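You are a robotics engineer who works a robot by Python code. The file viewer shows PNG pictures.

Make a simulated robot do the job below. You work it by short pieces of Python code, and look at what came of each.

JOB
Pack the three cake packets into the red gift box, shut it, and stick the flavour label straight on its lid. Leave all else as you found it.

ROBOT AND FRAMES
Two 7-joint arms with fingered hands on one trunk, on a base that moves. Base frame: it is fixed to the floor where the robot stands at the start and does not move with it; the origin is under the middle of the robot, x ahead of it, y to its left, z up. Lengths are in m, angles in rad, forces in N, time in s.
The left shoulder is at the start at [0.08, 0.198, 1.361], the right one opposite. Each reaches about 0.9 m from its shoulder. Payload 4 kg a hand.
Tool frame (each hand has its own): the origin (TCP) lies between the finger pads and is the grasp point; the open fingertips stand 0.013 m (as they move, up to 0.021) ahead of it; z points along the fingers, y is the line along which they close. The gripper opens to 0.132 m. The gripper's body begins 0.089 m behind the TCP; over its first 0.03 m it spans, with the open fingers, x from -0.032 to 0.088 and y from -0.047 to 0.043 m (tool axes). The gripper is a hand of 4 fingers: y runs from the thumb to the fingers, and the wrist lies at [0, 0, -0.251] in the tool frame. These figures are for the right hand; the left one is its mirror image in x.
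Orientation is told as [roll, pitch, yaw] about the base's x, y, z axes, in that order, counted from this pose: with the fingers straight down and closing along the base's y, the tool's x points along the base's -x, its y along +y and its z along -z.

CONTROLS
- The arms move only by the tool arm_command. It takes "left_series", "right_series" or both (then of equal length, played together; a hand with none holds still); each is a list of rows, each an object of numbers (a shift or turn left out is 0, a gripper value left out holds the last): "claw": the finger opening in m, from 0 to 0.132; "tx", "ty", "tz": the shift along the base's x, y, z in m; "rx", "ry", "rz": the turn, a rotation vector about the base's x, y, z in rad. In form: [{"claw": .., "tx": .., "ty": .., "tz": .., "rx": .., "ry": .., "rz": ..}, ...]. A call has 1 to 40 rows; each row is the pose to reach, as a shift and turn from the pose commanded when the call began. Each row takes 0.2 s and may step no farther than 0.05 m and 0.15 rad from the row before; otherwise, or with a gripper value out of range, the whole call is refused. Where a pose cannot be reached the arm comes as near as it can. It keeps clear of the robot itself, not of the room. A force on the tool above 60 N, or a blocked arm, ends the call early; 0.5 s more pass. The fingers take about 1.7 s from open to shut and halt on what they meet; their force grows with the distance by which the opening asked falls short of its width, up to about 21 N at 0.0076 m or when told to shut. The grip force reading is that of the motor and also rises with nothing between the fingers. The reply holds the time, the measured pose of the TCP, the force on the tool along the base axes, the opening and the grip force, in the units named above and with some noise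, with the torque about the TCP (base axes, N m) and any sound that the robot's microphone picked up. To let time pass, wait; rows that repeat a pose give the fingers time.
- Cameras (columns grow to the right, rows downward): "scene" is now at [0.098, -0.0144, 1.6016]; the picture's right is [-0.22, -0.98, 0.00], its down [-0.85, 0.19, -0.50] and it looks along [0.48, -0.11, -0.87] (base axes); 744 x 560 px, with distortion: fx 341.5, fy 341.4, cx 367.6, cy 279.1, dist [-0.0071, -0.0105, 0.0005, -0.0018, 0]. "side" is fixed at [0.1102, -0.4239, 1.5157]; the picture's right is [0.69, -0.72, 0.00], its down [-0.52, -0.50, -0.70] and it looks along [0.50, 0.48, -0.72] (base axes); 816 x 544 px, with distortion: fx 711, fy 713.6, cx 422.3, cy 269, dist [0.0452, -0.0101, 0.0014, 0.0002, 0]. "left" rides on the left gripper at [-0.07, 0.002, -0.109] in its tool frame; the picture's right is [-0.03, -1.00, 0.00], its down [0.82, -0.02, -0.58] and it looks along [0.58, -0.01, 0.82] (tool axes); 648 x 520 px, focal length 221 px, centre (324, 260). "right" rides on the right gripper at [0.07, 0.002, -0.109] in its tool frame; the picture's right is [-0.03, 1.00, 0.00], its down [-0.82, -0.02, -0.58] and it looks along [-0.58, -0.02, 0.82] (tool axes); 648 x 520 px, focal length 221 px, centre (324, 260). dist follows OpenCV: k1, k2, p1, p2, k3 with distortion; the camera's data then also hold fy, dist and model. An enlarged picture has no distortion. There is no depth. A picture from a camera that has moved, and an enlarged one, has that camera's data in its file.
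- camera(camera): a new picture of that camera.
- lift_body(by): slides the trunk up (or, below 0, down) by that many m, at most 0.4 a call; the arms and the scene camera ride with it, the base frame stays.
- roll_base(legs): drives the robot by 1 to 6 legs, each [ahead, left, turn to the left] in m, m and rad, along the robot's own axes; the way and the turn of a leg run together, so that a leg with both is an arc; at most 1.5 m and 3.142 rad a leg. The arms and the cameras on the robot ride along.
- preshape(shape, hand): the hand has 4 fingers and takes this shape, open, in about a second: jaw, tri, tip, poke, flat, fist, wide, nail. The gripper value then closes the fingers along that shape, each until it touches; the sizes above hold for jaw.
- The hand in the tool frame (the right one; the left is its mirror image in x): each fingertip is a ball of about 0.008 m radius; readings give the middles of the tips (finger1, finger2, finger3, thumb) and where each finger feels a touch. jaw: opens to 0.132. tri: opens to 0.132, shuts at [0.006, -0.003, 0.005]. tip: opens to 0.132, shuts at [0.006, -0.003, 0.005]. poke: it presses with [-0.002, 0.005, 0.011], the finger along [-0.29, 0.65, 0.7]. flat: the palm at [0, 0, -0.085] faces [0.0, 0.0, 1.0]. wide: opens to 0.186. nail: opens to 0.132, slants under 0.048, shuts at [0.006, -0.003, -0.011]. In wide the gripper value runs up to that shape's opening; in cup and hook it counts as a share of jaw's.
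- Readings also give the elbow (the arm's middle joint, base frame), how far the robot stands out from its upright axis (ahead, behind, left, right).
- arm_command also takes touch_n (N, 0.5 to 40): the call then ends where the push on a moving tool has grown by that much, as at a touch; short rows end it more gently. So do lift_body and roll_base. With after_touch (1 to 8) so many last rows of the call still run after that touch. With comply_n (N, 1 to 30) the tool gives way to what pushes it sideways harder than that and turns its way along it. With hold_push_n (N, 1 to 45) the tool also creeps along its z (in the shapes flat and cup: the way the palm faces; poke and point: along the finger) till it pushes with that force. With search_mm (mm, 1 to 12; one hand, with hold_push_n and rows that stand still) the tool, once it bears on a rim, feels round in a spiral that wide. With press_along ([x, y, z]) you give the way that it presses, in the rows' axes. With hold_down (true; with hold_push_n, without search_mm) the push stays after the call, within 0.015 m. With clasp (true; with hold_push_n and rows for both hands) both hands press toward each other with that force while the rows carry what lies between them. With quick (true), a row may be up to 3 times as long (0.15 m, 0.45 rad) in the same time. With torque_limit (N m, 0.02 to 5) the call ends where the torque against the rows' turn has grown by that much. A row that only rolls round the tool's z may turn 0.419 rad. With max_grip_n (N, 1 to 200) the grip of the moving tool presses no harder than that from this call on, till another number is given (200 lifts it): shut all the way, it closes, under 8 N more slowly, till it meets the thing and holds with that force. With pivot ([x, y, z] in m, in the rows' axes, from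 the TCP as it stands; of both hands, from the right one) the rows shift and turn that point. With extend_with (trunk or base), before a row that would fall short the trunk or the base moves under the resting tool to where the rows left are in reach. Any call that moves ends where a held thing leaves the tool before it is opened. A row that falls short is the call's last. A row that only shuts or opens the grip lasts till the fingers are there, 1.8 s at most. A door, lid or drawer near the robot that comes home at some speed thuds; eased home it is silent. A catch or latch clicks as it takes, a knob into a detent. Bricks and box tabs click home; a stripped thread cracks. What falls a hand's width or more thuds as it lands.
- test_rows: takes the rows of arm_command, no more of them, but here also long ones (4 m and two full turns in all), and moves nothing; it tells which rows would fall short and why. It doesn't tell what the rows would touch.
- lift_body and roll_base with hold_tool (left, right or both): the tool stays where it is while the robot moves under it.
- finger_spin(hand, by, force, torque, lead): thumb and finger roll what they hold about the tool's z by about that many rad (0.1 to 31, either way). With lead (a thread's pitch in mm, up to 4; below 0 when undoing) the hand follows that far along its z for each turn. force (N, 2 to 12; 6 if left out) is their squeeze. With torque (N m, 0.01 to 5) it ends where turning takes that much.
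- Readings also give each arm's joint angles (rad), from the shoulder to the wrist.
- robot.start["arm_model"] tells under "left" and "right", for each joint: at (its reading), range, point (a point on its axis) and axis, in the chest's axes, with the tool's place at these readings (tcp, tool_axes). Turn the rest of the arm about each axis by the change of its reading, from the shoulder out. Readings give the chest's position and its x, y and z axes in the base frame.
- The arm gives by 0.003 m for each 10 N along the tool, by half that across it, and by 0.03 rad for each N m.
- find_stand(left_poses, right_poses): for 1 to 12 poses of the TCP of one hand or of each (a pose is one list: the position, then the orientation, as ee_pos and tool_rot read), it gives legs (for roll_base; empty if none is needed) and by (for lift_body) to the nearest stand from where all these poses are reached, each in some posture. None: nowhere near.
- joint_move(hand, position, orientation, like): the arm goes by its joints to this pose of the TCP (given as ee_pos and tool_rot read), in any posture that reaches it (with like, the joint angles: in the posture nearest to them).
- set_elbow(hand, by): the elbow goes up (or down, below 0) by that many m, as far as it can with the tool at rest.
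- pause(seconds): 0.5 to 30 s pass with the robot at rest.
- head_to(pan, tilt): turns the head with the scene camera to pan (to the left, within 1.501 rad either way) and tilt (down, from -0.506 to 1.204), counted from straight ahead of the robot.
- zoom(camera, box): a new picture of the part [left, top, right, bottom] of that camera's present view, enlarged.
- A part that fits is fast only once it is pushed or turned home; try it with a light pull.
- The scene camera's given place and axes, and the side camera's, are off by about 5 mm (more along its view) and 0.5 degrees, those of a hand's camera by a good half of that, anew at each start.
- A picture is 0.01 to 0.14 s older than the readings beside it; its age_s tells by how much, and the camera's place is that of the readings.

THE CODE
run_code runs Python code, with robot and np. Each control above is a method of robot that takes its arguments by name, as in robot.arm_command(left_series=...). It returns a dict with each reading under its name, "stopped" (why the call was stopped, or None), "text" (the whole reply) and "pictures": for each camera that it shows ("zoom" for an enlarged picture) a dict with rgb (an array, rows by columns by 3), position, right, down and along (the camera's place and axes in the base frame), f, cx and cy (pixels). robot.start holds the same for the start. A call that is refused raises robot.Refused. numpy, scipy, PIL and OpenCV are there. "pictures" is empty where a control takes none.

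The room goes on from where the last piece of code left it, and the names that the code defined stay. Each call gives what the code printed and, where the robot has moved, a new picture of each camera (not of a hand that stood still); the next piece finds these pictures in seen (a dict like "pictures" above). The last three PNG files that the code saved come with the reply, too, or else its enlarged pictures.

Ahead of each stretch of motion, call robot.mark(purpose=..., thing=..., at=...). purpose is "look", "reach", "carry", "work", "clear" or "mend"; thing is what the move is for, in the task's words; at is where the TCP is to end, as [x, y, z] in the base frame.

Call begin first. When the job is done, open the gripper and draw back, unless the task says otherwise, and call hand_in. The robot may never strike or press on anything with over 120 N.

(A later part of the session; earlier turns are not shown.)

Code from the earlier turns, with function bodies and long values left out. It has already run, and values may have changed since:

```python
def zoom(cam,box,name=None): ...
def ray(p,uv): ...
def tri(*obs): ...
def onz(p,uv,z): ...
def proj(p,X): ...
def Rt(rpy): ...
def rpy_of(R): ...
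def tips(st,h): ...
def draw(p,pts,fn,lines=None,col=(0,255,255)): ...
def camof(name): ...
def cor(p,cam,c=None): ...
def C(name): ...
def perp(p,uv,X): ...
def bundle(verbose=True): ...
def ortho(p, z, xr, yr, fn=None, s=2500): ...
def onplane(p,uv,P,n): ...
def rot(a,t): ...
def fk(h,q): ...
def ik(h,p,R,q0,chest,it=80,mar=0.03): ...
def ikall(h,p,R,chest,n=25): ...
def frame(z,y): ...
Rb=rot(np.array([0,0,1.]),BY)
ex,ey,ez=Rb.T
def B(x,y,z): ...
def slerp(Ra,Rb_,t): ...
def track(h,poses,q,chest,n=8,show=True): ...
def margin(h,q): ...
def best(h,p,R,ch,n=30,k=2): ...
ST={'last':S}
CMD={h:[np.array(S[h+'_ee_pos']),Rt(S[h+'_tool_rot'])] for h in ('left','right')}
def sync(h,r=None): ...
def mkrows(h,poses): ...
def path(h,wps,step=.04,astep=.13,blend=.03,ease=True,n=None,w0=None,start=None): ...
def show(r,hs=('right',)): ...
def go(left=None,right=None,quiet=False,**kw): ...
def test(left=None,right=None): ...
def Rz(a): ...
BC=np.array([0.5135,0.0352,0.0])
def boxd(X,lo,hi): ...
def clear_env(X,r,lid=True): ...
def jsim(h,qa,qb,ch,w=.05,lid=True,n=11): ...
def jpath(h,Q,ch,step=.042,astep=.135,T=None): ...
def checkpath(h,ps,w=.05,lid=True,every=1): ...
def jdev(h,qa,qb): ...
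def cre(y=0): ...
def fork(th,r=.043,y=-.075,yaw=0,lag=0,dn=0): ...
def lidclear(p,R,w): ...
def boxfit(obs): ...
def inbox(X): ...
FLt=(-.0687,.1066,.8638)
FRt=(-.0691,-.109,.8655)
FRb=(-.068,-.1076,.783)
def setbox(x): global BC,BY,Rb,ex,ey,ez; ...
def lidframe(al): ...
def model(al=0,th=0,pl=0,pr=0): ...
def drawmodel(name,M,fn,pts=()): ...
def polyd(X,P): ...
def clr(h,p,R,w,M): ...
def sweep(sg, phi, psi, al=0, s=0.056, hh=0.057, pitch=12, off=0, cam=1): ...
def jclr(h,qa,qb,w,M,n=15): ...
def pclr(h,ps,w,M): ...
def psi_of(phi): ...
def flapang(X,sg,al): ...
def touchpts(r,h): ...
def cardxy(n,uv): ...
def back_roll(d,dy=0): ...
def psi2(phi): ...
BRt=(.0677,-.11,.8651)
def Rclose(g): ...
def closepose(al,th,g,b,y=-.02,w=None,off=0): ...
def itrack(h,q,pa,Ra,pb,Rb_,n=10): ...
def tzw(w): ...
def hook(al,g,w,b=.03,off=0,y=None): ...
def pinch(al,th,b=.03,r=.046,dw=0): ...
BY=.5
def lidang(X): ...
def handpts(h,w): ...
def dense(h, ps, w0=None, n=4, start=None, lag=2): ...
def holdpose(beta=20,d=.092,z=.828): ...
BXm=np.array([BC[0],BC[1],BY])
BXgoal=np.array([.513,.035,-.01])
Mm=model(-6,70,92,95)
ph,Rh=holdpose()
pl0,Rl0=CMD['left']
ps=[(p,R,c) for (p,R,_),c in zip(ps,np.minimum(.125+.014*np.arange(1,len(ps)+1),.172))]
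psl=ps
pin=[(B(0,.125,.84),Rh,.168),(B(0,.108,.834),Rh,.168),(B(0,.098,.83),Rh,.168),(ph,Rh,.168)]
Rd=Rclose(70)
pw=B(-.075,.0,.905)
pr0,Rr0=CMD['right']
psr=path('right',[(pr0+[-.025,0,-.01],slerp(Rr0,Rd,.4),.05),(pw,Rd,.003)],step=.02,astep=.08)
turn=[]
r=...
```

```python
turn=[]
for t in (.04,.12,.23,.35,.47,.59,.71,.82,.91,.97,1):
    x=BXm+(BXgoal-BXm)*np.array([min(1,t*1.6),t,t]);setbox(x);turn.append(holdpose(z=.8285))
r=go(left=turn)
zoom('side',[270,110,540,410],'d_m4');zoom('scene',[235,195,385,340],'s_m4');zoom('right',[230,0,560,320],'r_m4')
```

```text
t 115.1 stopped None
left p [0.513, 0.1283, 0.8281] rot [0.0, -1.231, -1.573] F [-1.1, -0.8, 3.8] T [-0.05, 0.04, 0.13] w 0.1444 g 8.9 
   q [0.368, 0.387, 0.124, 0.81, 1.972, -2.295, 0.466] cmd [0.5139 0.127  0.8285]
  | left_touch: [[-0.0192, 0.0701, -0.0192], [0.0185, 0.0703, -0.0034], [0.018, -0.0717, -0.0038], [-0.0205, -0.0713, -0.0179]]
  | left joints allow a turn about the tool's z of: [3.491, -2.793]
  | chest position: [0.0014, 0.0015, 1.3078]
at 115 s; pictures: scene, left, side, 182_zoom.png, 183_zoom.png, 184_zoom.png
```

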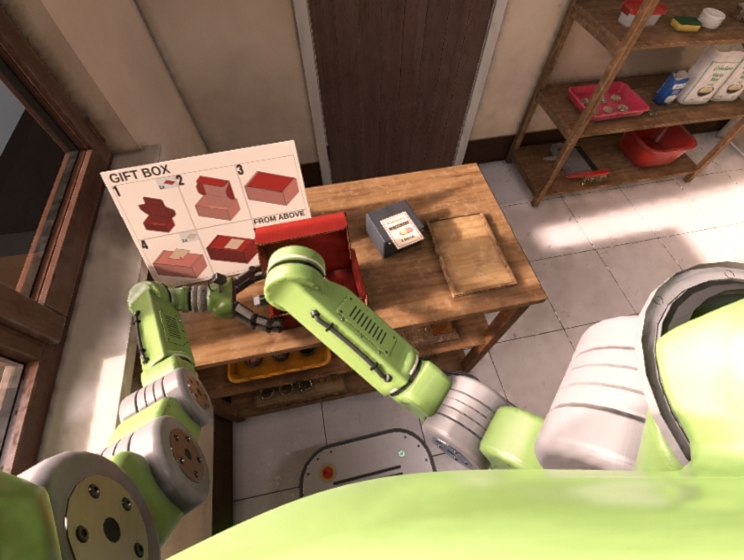

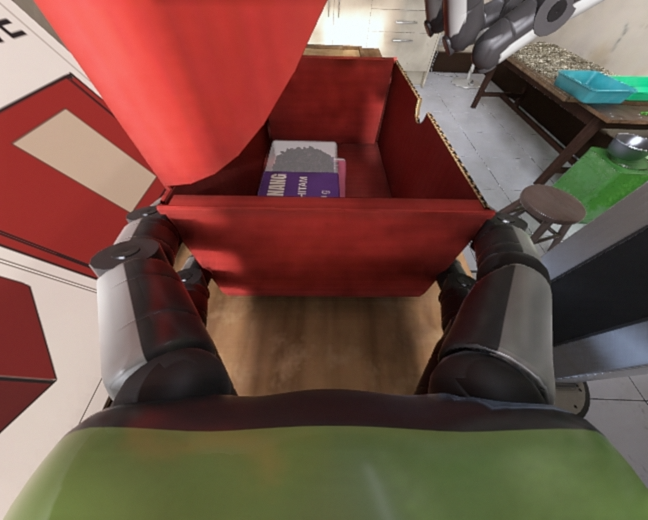

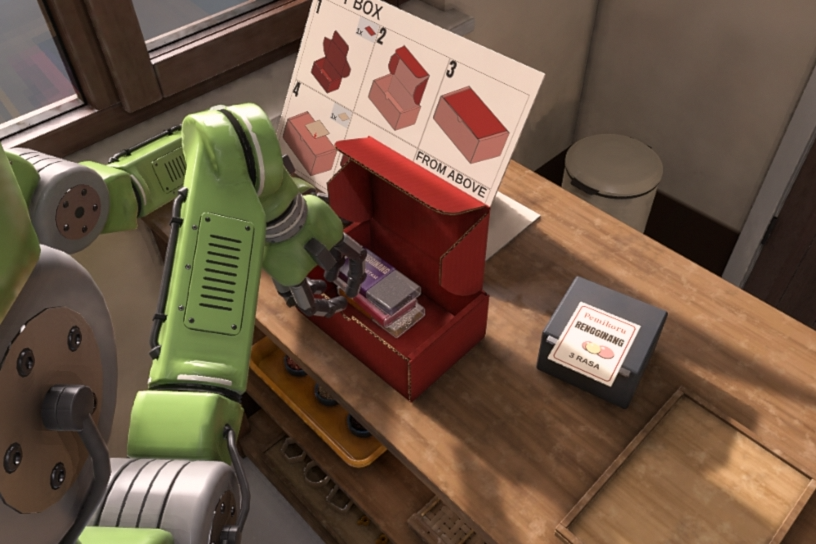

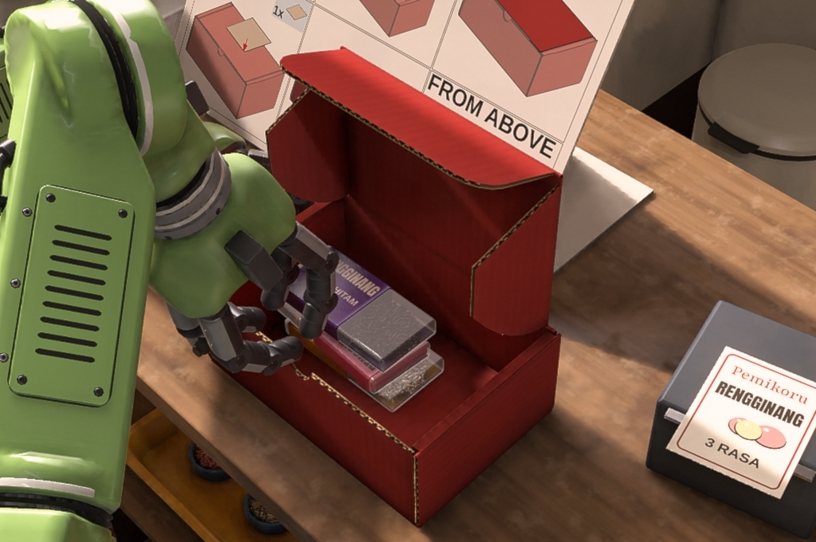

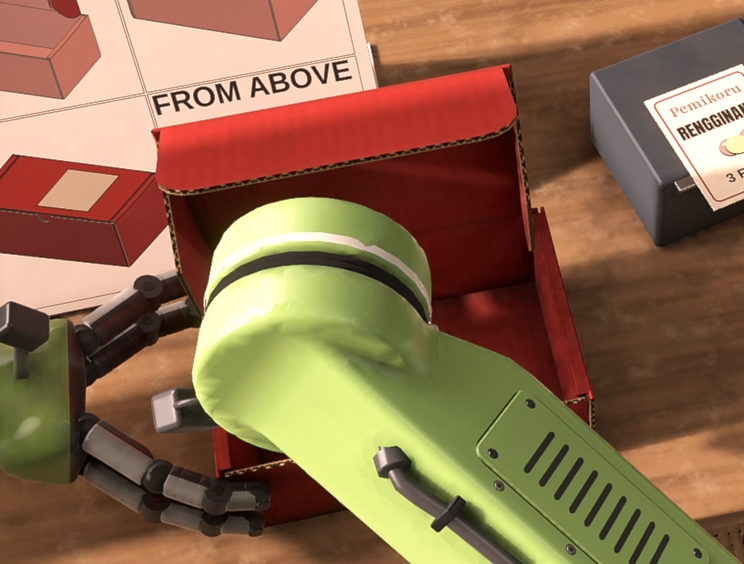

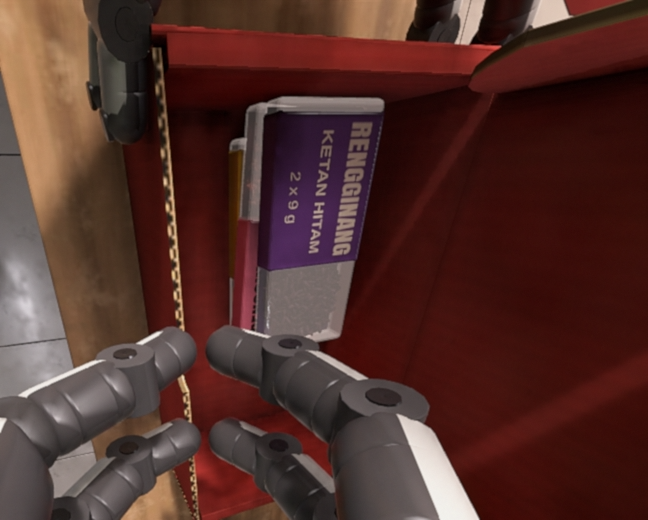

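```python
bx=boxfit([('d_m4',(416,452),FRt),('d_m4',(419,525),FRb),('d_m4',(560,334),BRt),('s_m4',(590,398),FRt),('s_m4',(545,210),BRt),('s_m4',(221,474),FLt)])
setbox(bx)
print('TR',lidang(tri((C('d_m4'),(562,175)),(C('s_m4'),(510,66)))[0]),'TL',lidang(tri((C('d_m4'),(344,47)),(C('s_m4'),(152,131)))[0]))
for n,u,z in(('purple FL',(270,101),.832),('purple BL',(384,99),.832),('purple BR',(341,338),.832),('pink FL',(249,104),.817),('yellow FL',(231,140),.802),('wall top in F',(168,69),.8645),('wall top in B',(465,75),.8645)): print(n,inbox(onz(C('r_m4'),u,z)))
for n,u,z in(('purple BR',(437,321),.832),('purple FR',(385,358),.832),('pink BR',(431,344),.817),('pink FR',(372,382),.817),('yellow BR',(445,359),.802),('yellow FR',(392,400),.802)): print(n,inbox(onz(C('d_m4'),u,z)))
M=model(-6,70,91,95);drawmodel('d_m4',M,'a.png');drawmodel('r_m4',M,'b.png')
```

```text
box [0.5138 0.0299 0.0028] rms 0.0004767814858869944
TR (array([ 0.0733, -0.0972,  0.997 ]), -1.6) TL (array([0.0745, 0.0975, 0.9952]), -2.2)
purple FL [-0.0159  0.0968  0.832 ]
purple BL [0.0411 0.098  0.832 ]
purple BR [ 0.0423 -0.0147  0.832 ]
pink FL [-0.0183  0.0976  0.817 ]
yellow FL [-0.0205  0.0862  0.802 ]
wall top in F [-0.0672  0.0995  0.8645]
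wall top in B [0.0493 0.1009 0.8645]
purple BR [ 0.0421 -0.02    0.832 ]
purple FR [-0.0082 -0.0177  0.832 ]
pink BR [ 0.0327 -0.0228  0.817 ]
pink FR [-0.0214 -0.0173  0.817 ]
yellow BR [ 0.0387 -0.0311  0.802 ]
yellow FR [-0.0149 -0.0301  0.802 ]
at 115 s; pictures: a.png, b.png
```

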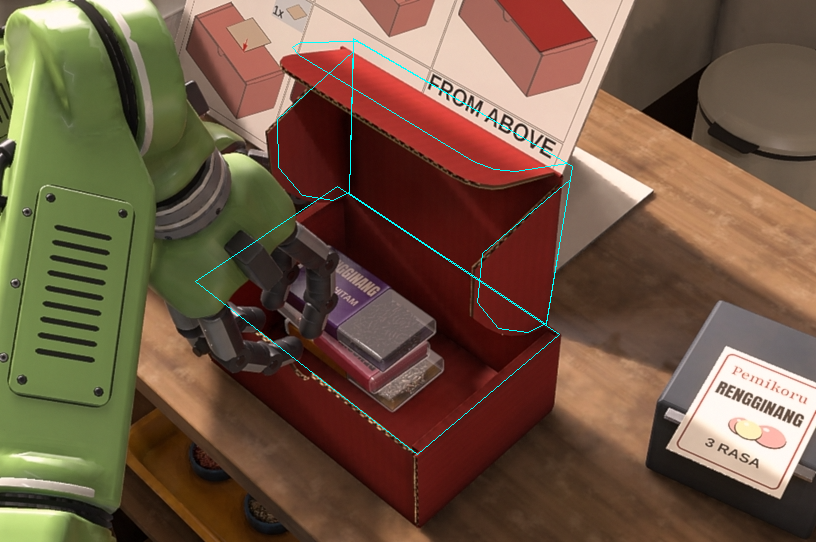

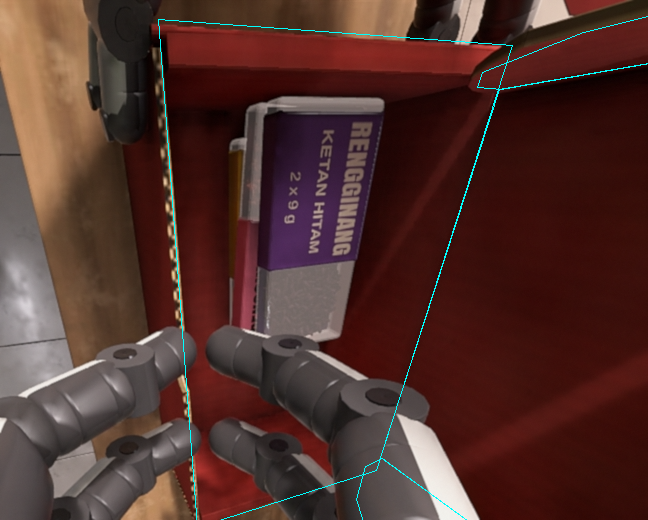

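```python
AL=-2;Mn=model(AL,70,91,95)
g=np.radians(60);Rg=frame(ex*np.cos(g)-ez*np.sin(g),ey)
def low(x,y,z): return B(x,y,z)-Rg[:,0]*.018-Rg[:,2]*.005,Rg   # robot-side pair's ball centre
def boxwalls(h,ps,w=.003):
    out=9
    for q in ps:
        Pn,rr=handpts(h,w);X=(q[0]+Pn@q[1].T-BC)@Rb
        for lo,hi in(([-.07,-.11,.78],[-.066,.11,.865]),([.066,-.11,.78],[.07,.11,.865]),([-.07,.1,.78],[.07,.11,.865]),([-.07,-.11,.78],[.07,-.1,.865])): out=min(out,(boxd(X,lo,hi)-rr).min())
    return round(out,3)
d1=path('right',[(low(-.05,.025,.885)[0],slerp(CMD['right'][1],Rg,.9)),low(-.027,.034,.862),low(-.027,.034,.828)],step=.02,astep=.14,blend=.012)
d2=[low(-.022,.034,.827),low(-.016,.034,.827),low(-.011,.034,.827)]
d3=[low(-.011,.034,.822),low(-.011,.005,.822)]
for ps,st in((d1,None),(d2+d3,d1[-1][:2])):
    D=dense('right',ps,start=st);print(len(ps),pclr('right',D,.003,Mn),boxwalls('right',D))
test(right=d1+d2+d3)
```

```text
15 {'table': 0.033, 'box': -0.011, 'disp': 0.186, 'card': 0.109, 'sill': 0.342, 'lid': 0.055, 'tuck': 0.033, 'L': 0.021, 'R': 0.074} 0.004
5 {'table': 0.027, 'box': -0.011, 'disp': 0.152, 'card': 0.092, 'sill': 0.341, 'lid': 0.043, 'tuck': 0.043, 'L': 0.02, 'R': 0.05} 0.005
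every row is in reach
right fingertips at the last pose, as now bent (base frame): [[0.503, 0.045, 0.822], [0.535, 0.045, 0.84], [0.535, 0.027, 0.84], [0.504, 0.027, 0.822]]
at 115 s; pictures: scene, side
```

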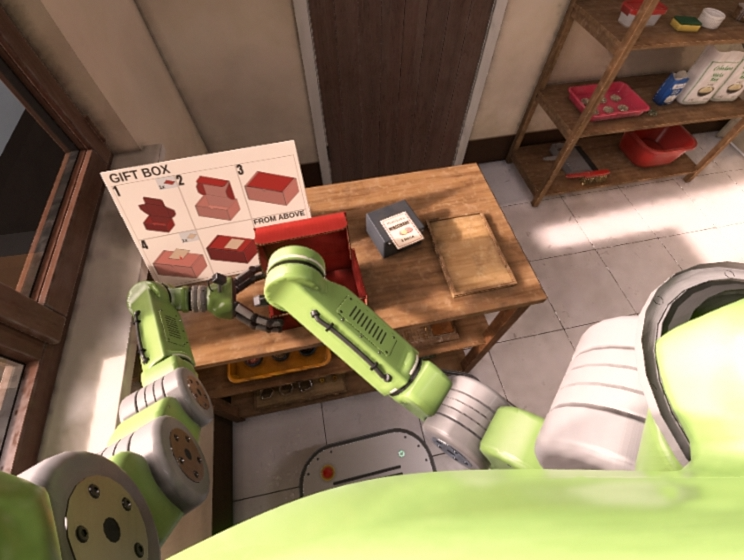

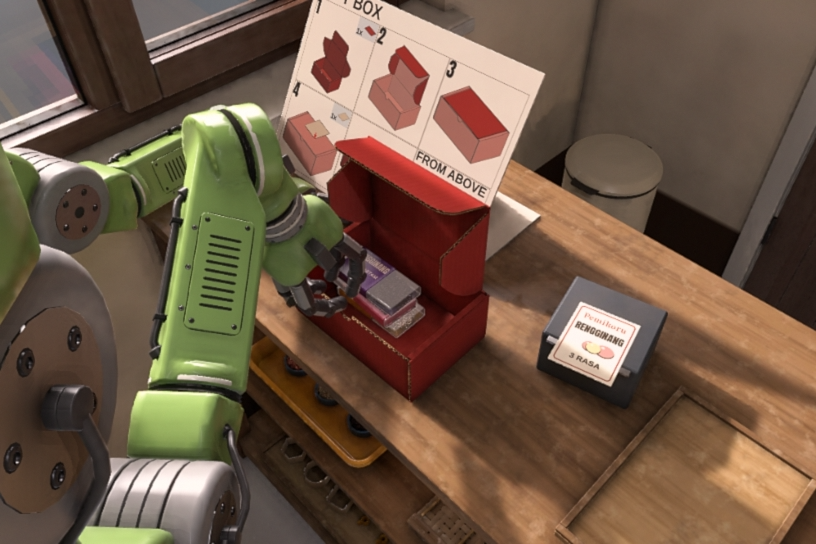

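```python
def low(x,y,z,g=66):
    g=np.radians(g);R=frame(ex*np.cos(g)-ez*np.sin(g),ey);return B(x,y,z)-R[:,0]*.018-R[:,2]*.005,R
d1=path('right',[(low(-.05,.025,.885)[0],slerp(CMD['right'][1],low(0,0,0)[1],.9)),low(-.028,.034,.862),low(-.028,.034,.829)],step=.02,astep=.14,blend=.012)
d2=[low(-.023,.034,.8275,65),low(-.017,.034,.8275,63),low(-.011,.034,.8275,60)]
for ps,st in((d1,None),(d2,d1[-1][:2])):
    D=dense('right',ps,start=st);print(len(ps),pclr('right',D,.003,Mn),boxwalls('right',D))
robot.mark(purpose='mend',thing='cake packets (slide them off the wall)',at=list(low(-.011,.008,.823,60)[0]))
r=go(right=d1)
zoom('right',[160,130,490,400],'r_p1');zoom('left',[200,20,480,240],'l_p1')
```

```text
15 {'table': 0.034, 'box': -0.011, 'disp': 0.184, 'card': 0.108, 'sill': 0.342, 'lid': 0.054, 'tuck': 0.02, 'L': 0.017, 'R': 0.072} 0.009
3 {'table': 0.033, 'box': -0.011, 'disp': 0.181, 'card': 0.095, 'sill': 0.341, 'lid': 0.042, 'tuck': 0.041, 'L': 0.02, 'R': 0.076} 0.01
t 118.6 stopped None
right p [0.5005, 0.0661, 0.8419] rot [0.003, -0.415, 0.003] F [-0.6, 0.1, 0.3] T [0.01, -0.01, 0.01] w 0.0021 g 0.0 
   q [-0.688, -0.136, 0.777, 1.19, 0.312, -1.815, -0.344] cmd [0.5001 0.0639 0.8409]
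  | left_touch: [[-0.0188, 0.0694, -0.018], [0.018, 0.0716, -0.0031], [0.0182, -0.0708, -0.0035], [-0.0189, -0.0711, -0.018]]
  | right joints allow a turn about the tool's z of: [3.316, -2.618]
  | chest position: [0.0014, 0.0015, 1.3079]
at 119 s; pictures: scene, right, side, 189_zoom.png, 190_zoom.png
```

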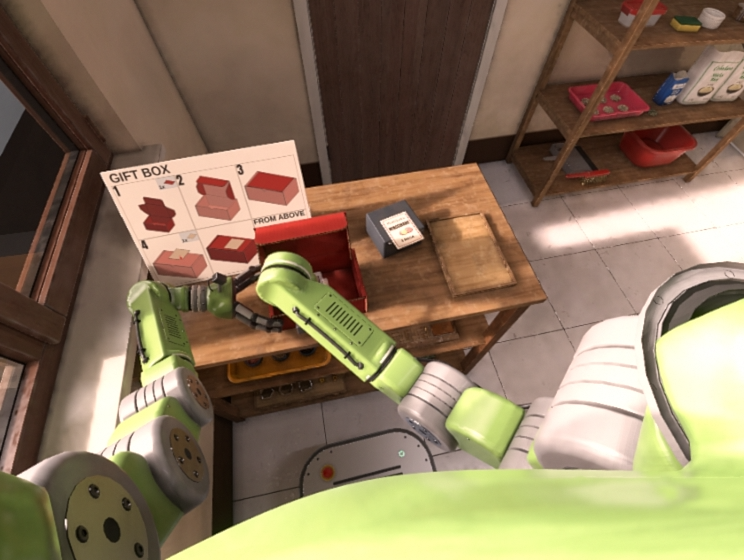

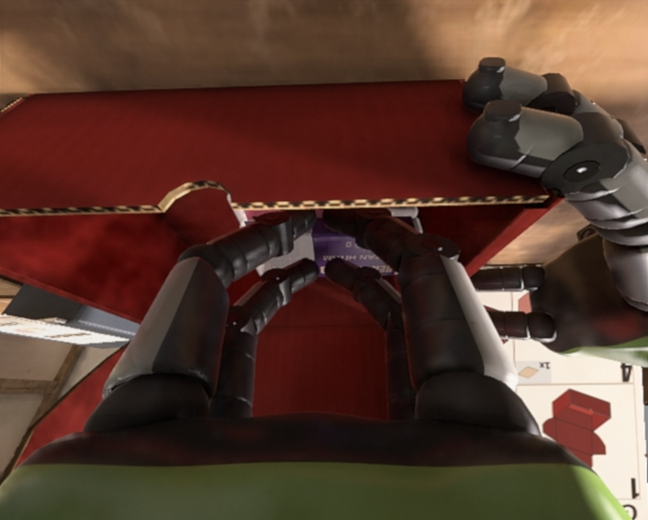

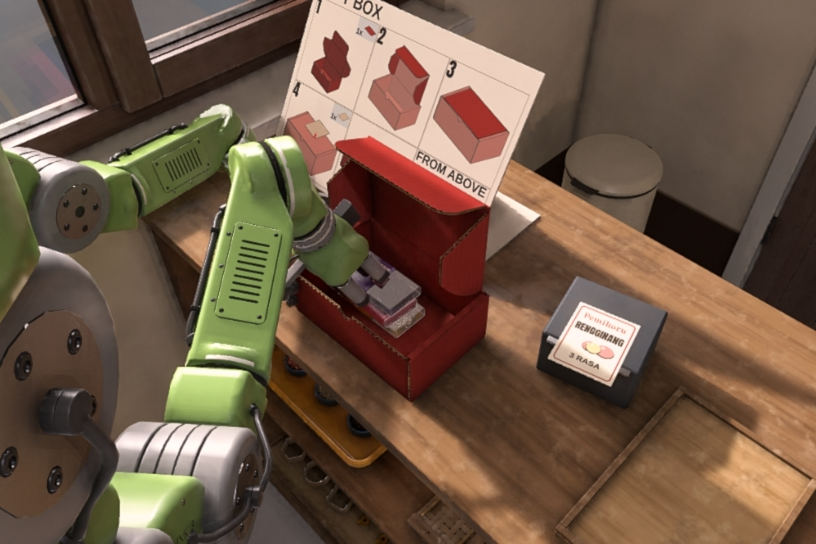

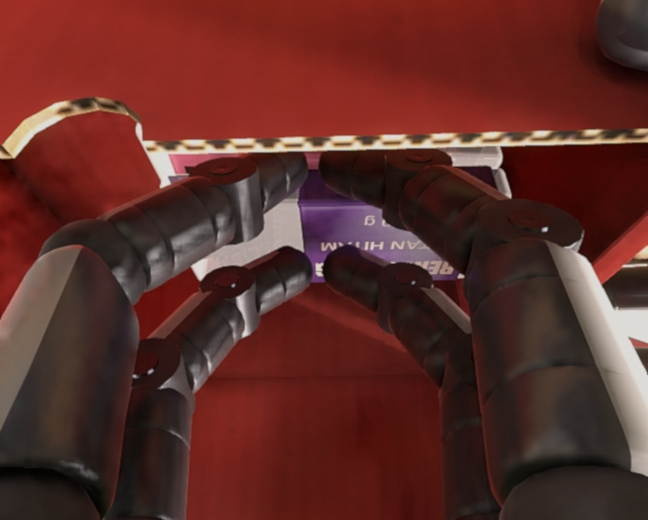

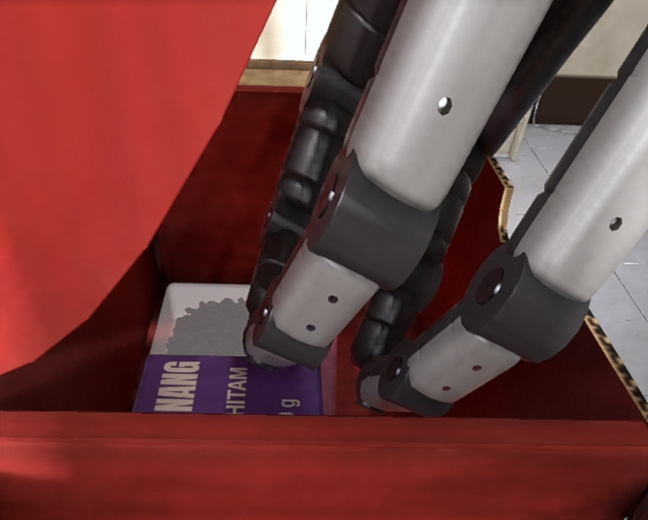

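```python
r=go(right=d2+[low(-.011,.034,z,60) for z in(.8255,.8235,.8215,.8195)],touch_n=3)
print([inbox(X) for X in touchpts(r,'right')])
zoom('left',[200,20,480,240],'l_p2');zoom('side',[330,240,470,380],'d_p2')
```

```text
t 120.7 stopped stopped in row 7 (right hand): the force on the tool changed by as much as was asked; the commanded pose now lies on the row's line, as far along as the tool got
right p [0.5155, 0.0669, 0.8381] rot [-0.001, -0.522, 0.007] F [0.8, 0.4, 0.2] T [-0.02, -0.02, -0.02] w 0.0021 g 0.1 
   q [-0.705, -0.136, 0.724, 1.21, 0.173, -1.672, -0.377] cmd [0.5155 0.0669 0.8381]
  | left_touch: [[-0.0188, 0.0702, -0.0188], [0.0186, 0.0717, -0.0033], [0.018, -0.0705, -0.0034], [-0.0201, -0.0695, -0.0179]]
  | right joints allow a turn about the tool's z of: [3.316, -2.618]
  | chest position: [0.0019, 0.0016, 1.3078]
  | stopped in row 7 (right hand): the force on the tool changed by as much as was asked; the commanded pose now lies on the row's line, as far along as the tool got
[]
at 121 s; pictures: scene, right, side, 193_zoom.png, 194_zoom.png
```

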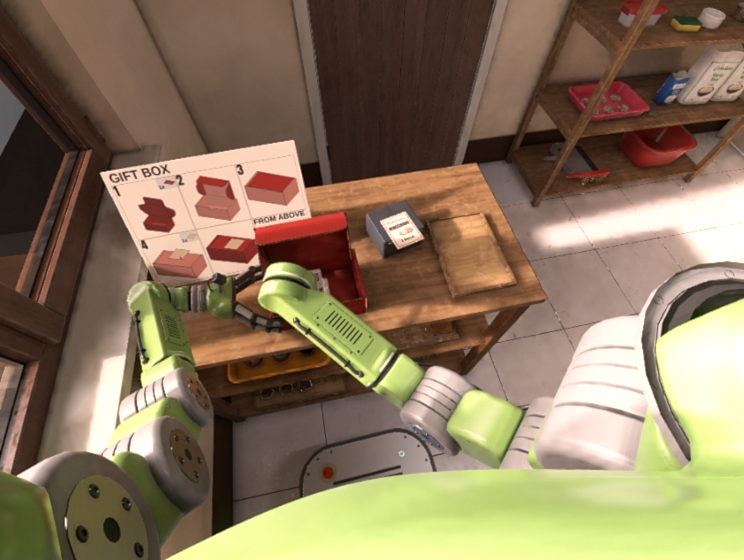

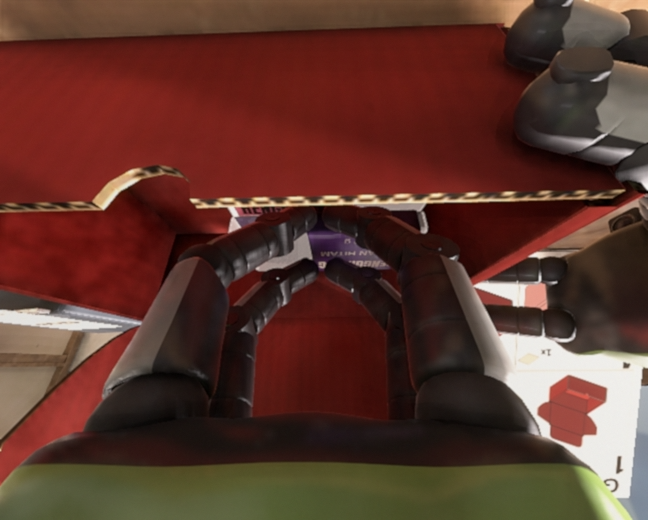

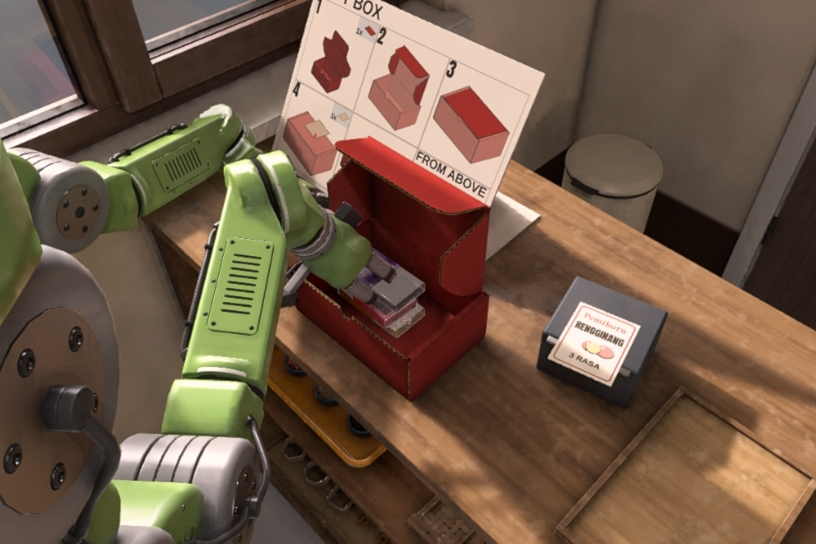

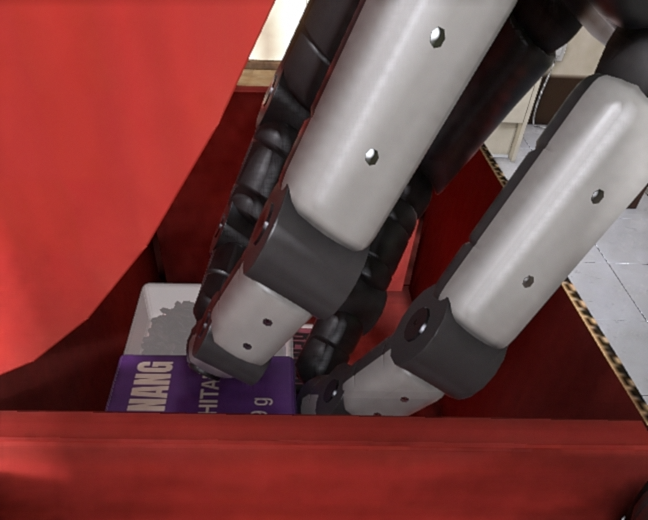

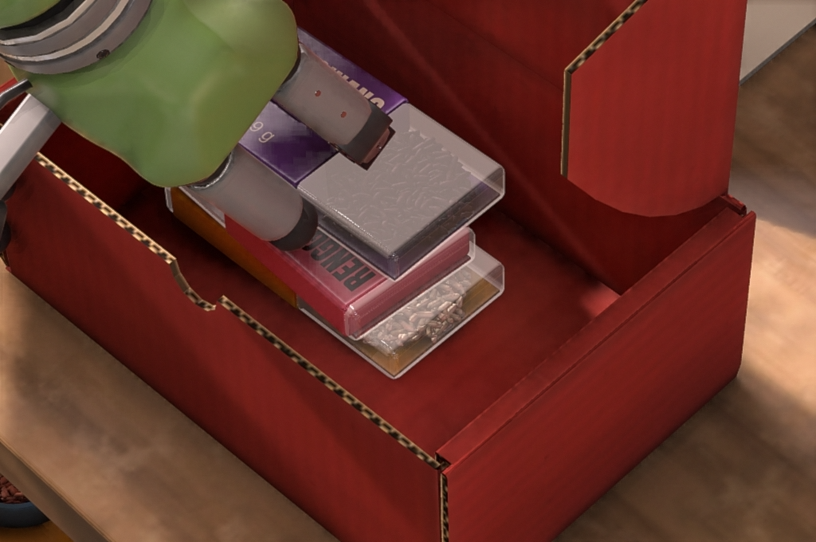

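```python
p,R=CMD['right']
rows=[(p-ey*d,R) for d in(0,0,.003,.008,.013,.018,.023,.027)]
try:
    r=go(right=rows,hold_push_n=3,press_along=[0,0,-1])
except robot.Refused as e: print('refused',e)
print([inbox(X) for X in touchpts(ST['last'],'right')])
zoom('left',[200,20,480,240],'l_p3');zoom('side',[330,240,470,380],'d_p3')
```

```text
t 122.8 stopped None
right p [0.5167, 0.0395, 0.8376] rot [0.001, -0.523, 0.005] F [0.3, 1.0, 3.0] T [0.01, 0.07, -0.02] w 0.0039 g 0.0 
   q [-0.649, -0.201, 0.744, 1.267, 0.19, -1.658, -0.435] cmd [0.5167 0.0395 0.8376]
  | left_touch: [[-0.0194, 0.0702, -0.019], [0.0184, 0.071, -0.0027], [0.0181, -0.0696, -0.0027], [-0.0188, -0.0696, -0.0163]]
  | right_touch: [[0.0226, 0.0074, 0.0146], -, -, [0.024, -0.0118, 0.0139]]
  | right joints allow a turn about the tool's z of: [3.316, -2.443]
  | chest position: [0.0015, 0.0016, 1.3079]
[array([-0.0094,  0.0169,  0.8137]), array([-0.0109, -0.0023,  0.8136])]
at 123 s; pictures: scene, right, side, 197_zoom.png, 198_zoom.png
```

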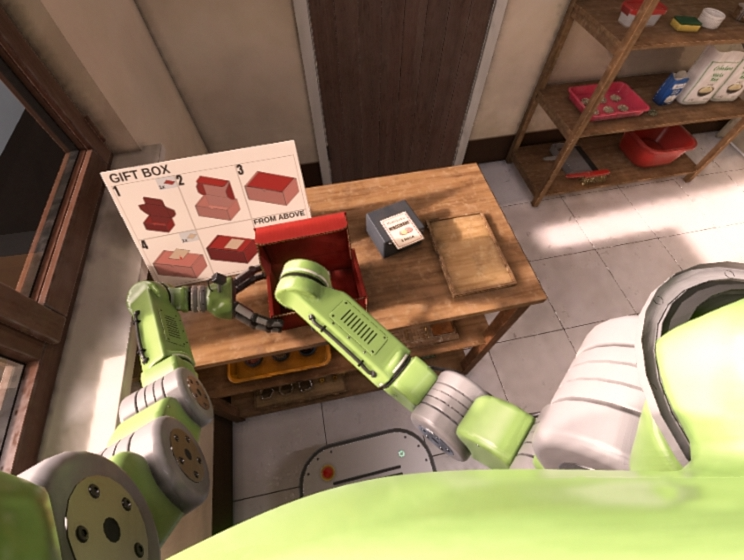

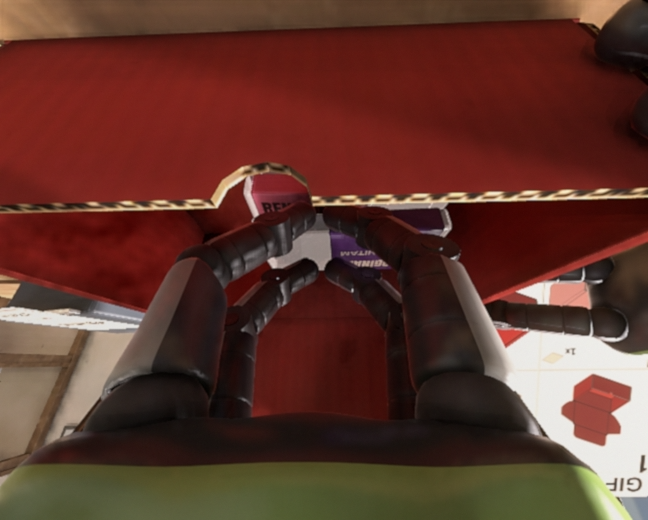

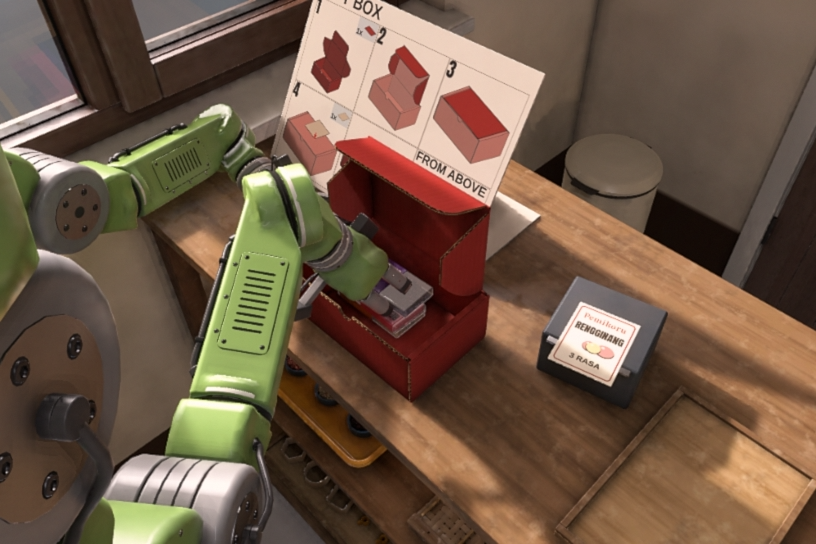

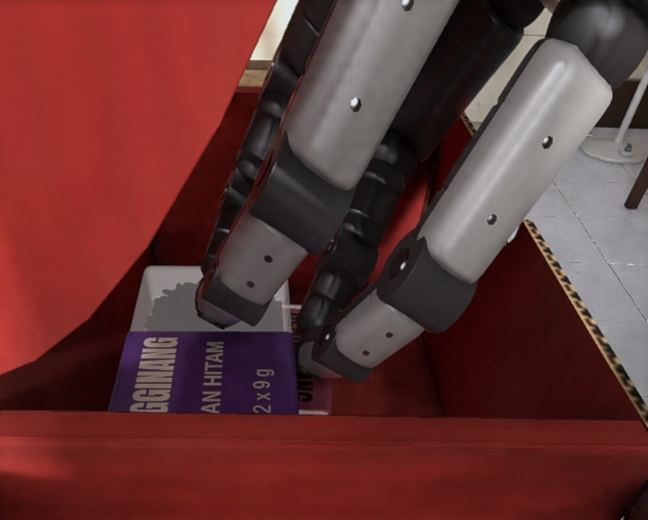

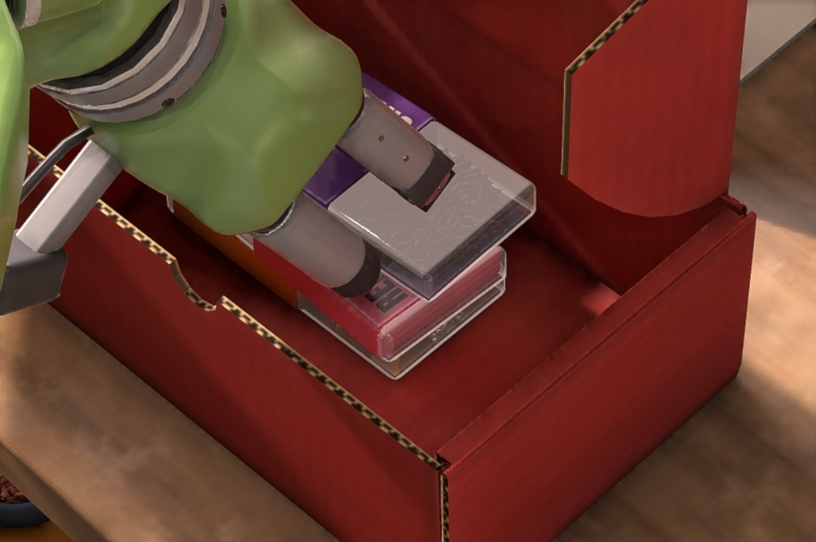

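```python
for n,u,z in(('purple BR',(535,186),.830),('purple FR',(425,280),.830),('pink BR',(504,248),.814),('pink FR',(381,334),.814),('yellow BR',(505,272),.799)): print(n,inbox(onz(C('d_p3'),u,z)))
for n,u,z in(('purple BR before',(504,169),.830),('pink BR before',(472,229),.814)): print(n,inbox(onz(C('d_p2'),u,z)))
YC=-.01
def bybacktip(x,z,g,w=.118):
    R=Rclose(g);return B(x,YC,z)-R[:,1]*(w/2+.008)-R[:,2]*tzw(w),R,w
p,R=CMD['right']
up=path('right',[(p+[-.004,0,.012],R,.003),(p+[-.025,0,.06],R,.02),(B(-.06,YC,.95),slerp(R,Rclose(55),.45),.08),bybacktip(-.025,1.052,55)],step=.025,astep=.12,blend=.02)
D=dense('right',up);print(len(up),pclr('right',D,0,Mn),boxwalls('right',D[:30]))
pre=hook(AL,84,.118,off=.012)
over=path('right',[bybacktip(.06,1.038,64),bybacktip(.102,1.012,75),pre],step=.025,astep=.1,blend=.02,start=up[-1][:2],w0=.118)
print(len(over),pclr('right',dense('right',over,w0=.118,start=up[-1][:2]),0,Mn))
test(right=up+over)
```

```text
purple BR [ 0.0534 -0.0302  0.83  ]
purple FR [-0.0015 -0.0325  0.83  ]
pink BR [ 0.0363 -0.032   0.814 ]
pink FR [-0.0185 -0.0284  0.814 ]
yellow BR [ 0.0381 -0.0307  0.799 ]
purple BR before [ 0.0518 -0.0173  0.83  ]
pink BR before [ 0.035  -0.0183  0.814 ]
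17 {'table': 0.033, 'box': -0.011, 'disp': 0.157, 'card': 0.096, 'sill': 0.366, 'lid': 0.043, 'tuck': 0.015, 'L': 0.036, 'R': 0.049} 0.017
8 {'table': 0.16, 'box': 0.08, 'disp': 0.174, 'card': 0.09, 'sill': 0.418, 'lid': 0.003, 'tuck': 0.003, 'L': 0.079, 'R': 0.06}
every row is in reach
right fingertips at the last pose, as now bent (base frame): [[0.549, 0.037, 0.961], [0.549, 0.001, 0.961], [0.531, 0.001, 0.959], [0.53, 0.038, 0.959]]
at 123 s; pictures: scene, side
```

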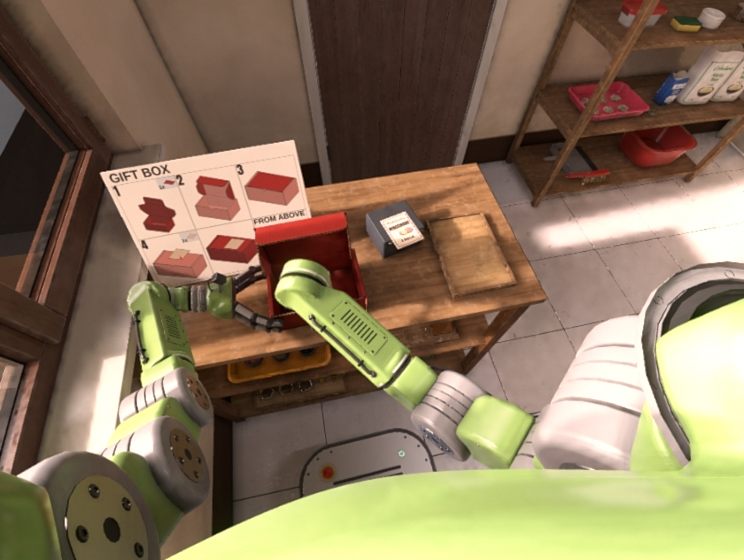

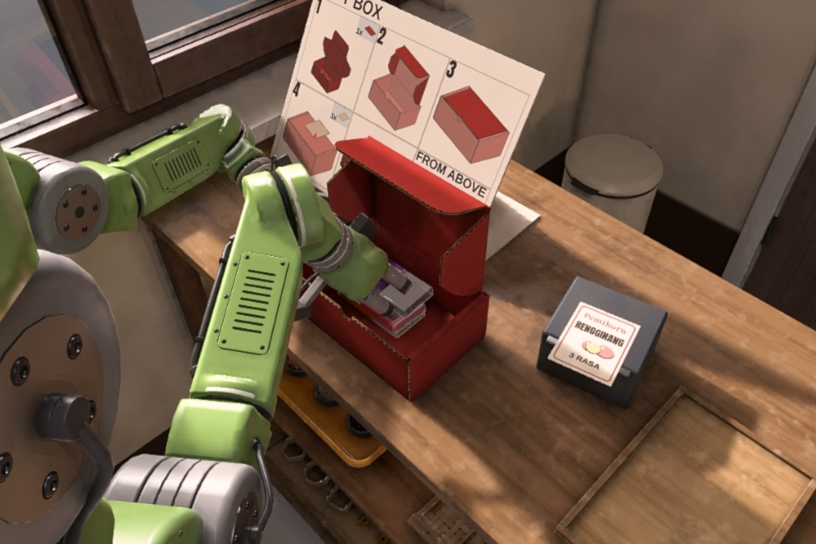

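```python
up=path('right',[(p+[-.005,0,.012],R,.003),(p+[-.032,0,.06],R,.02),(B(-.075,YC,.95),slerp(R,Rclose(55),.45),.08),bybacktip(-.033,1.055,55)],step=.027,astep=.125,blend=.02)
D=dense('right',up);cl=pclr('right',D,0,Mn);print(len(up),cl,boxwalls('right',D[:30]))
if cl['tuck']>.018:
    robot.mark(purpose='reach',thing='lid of the red gift box',at=list(pre[0]))
    r=go(right=up)
    zoom('side',[270,90,540,410],'d_c0');drawmodel('d_c0',Mn,'a.png')
```

```text
17 {'table': 0.033, 'box': -0.011, 'disp': 0.158, 'card': 0.096, 'sill': 0.366, 'lid': 0.043, 'tuck': 0.026, 'L': 0.037, 'R': 0.05} 0.017
t 127.3 stopped None
right p [0.422, 0.019, 1.0191] rot [0.608, 0.0, -1.563] F [0.2, 1.4, 0.2] T [0.0, -0.02, 0.03] w 0.1172 g 0.1 
   q [-0.831, -0.661, 1.321, 1.58, 0.344, -2.217, 1.415] cmd [0.4225 0.0197 1.0215]
  | left_touch: [[-0.0186, 0.0695, -0.0183], [0.0178, 0.07, -0.0012], [0.0178, -0.0709, -0.003], [-0.0183, -0.071, -0.0091]]
  | right joints allow a turn about the tool's z of: [1.571, -4.538]
  | chest position: [0.0016, 0.0013, 1.3078]
at 127 s; pictures: scene, right, side, a.png
```

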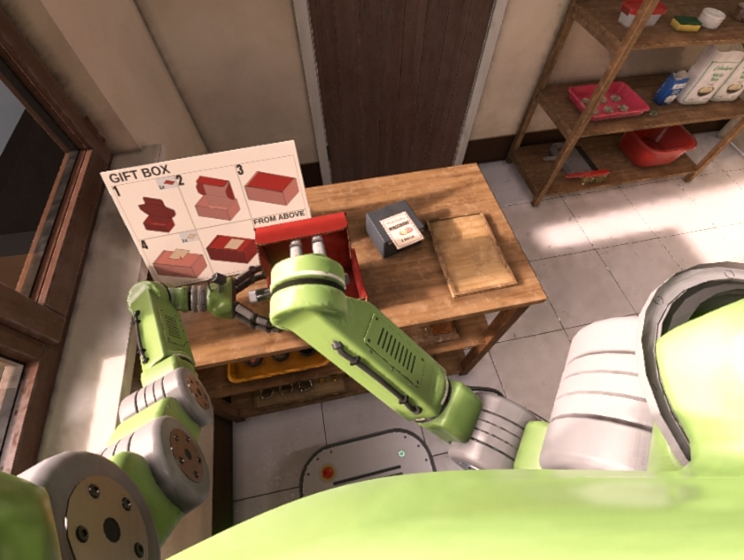

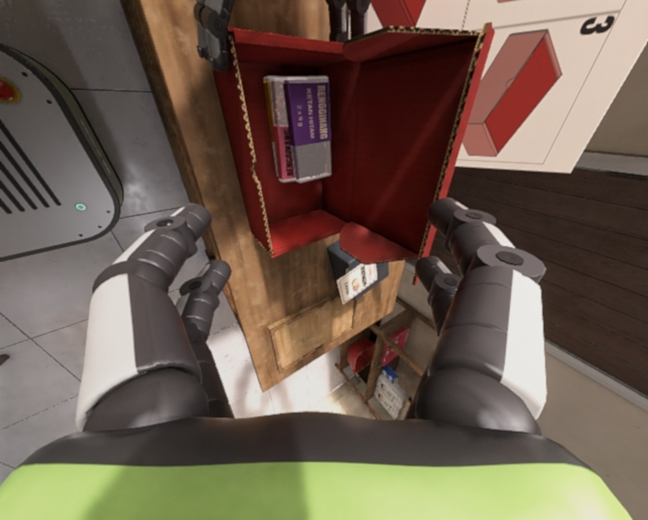

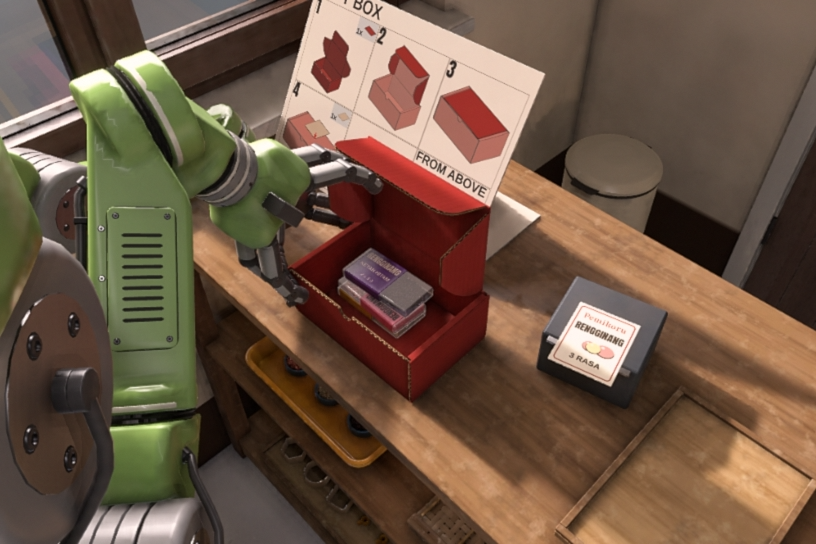

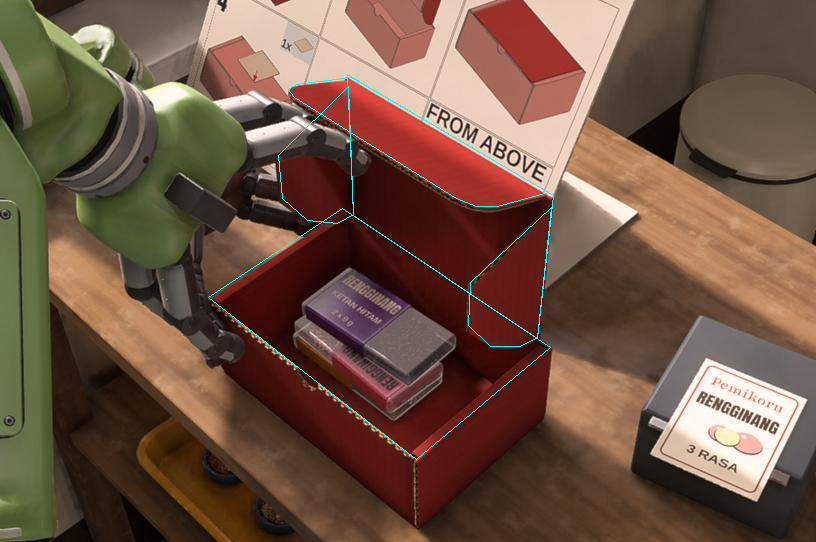

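```python
pre=hook(AL,85,.118,b=.027,off=.017)
over=path('right',[bybacktip(.06,1.042,64),bybacktip(.106,1.016,75),pre],step=.025,astep=.1,blend=.02,w0=.118)
cl=pclr('right',dense('right',over,w0=.118),0,Mn);print(len(over),cl)
if min(cl.values())>.007:
    r=go(right=over)
    if not r['stopped'] and r['left_grasp_force']>5:
        ph1=[hook(AL,85,.118,b=.027,off=.009),hook(AL,85,.118,b=.027,off=.003)]+[hook(a,g,w,b=b) for a,g,w,b in((2,85,.118,.027),(7,85,.118,.027),(13,85,.115,.027),(19,86,.112,.028),(25,86,.11,.028),(31,87,.108,.029),(36,88,.105,.03),(41,89,.098,.03),(45,89,.088,.03),(48,89,.078,.03))]
        robot.mark(purpose='work',thing='lid of the red gift box',at=list(ph1[-1][0]))
        r=go(right=ph1,max_grip_n=14);show(r,('left',))
    M=model(48,70,91,95)
    zoom('side',[270,150,520,410],'d_c1');drawmodel('d_c1',M,'a.png')
    zoom('left',[124,0,564,300],'l_c1');drawmodel('l_c1',M,'b.png')
```

```text
9 {'table': 0.165, 'box': 0.085, 'disp': 0.174, 'card': 0.087, 'sill': 0.42, 'lid': 0.009, 'tuck': 0.009, 'L': 0.081, 'R': 0.06}
t 129.6 stopped None
right p [0.546, 0.0193, 0.9701] rot [0.085, -0.001, -1.565] F [-0.4, 0.1, 0.3] T [0.0, -0.01, 0.02] w 0.1172 g 0.0 
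   q [-0.456, 0.136, 1.22, 0.6, 0.869, -2.4, 1.346] cmd [0.5446 0.02   0.9707]
  | left_touch: [[-0.0186, 0.0703, -0.0174], [0.0187, 0.0697, -0.0022], [0.0181, -0.071, -0.0032], [-0.0193, -0.0711, -0.0113]]
  | right joints allow a turn about the tool's z of: [1.745, -4.712]
  | chest position: [0.0035, 0.0011, 1.3053]
t 132.5 stopped None
right p [0.4654, 0.0188, 0.9454] rot [0.024, 0.004, -1.567] F [2.5, -0.8, 1.4] T [0.02, -0.1, 0.0] w 0.0976 g 4.6 
   q [-0.517, -0.206, 1.436, 0.709, 0.956, -2.473, 1.475] cmd [0.4641 0.0198 0.9471]
  | left_touch: [[-0.0193, 0.0701, -0.0167], [0.0178, 0.0695, -0.0034], [0.0178, -0.0712, -0.0031], [-0.0197, -0.0709, -0.0168]]
  | right_touch: [[0.0176, 0.0555, 0.0092], [-0.0183, 0.0557, 0.0106], [-0.0195, -0.0421, 0.0005], -]
  | right joints allow a turn about the tool's z of: [1.571, -4.712]
  | chest position: [0.0023, 0.0009, 1.3084]
t 132.5 stopped None
left p [0.5136, 0.1283, 0.8284] rot [-0.003, -1.229, -1.578] F [-2.2, -0.4, 0.3] T [-0.01, 0.0, -0.24] w 0.1396 g 8.9 
   q [0.368, 0.386, 0.134, 0.799, 1.976, -2.304, 0.468] cmd [0.5139 0.127  0.8285]
  | left_touch: [[-0.0193, 0.0701, -0.0167], [0.0178, 0.0695, -0.0034], [0.0178, -0.0712, -0.0031], [-0.0197, -0.0709, -0.0168]]
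  | right_touch: [[0.0176, 0.0555, 0.0092], [-0.0183, 0.0557, 0.0106], [-0.0195, -0.0421, 0.0005], -]
  | right joints allow a turn about the tool's z of: [1.571, -4.712]
  | chest position: [0.0023, 0.0009, 1.3084]
at 133 s; pictures: scene, right, side, a.png, b.png
```

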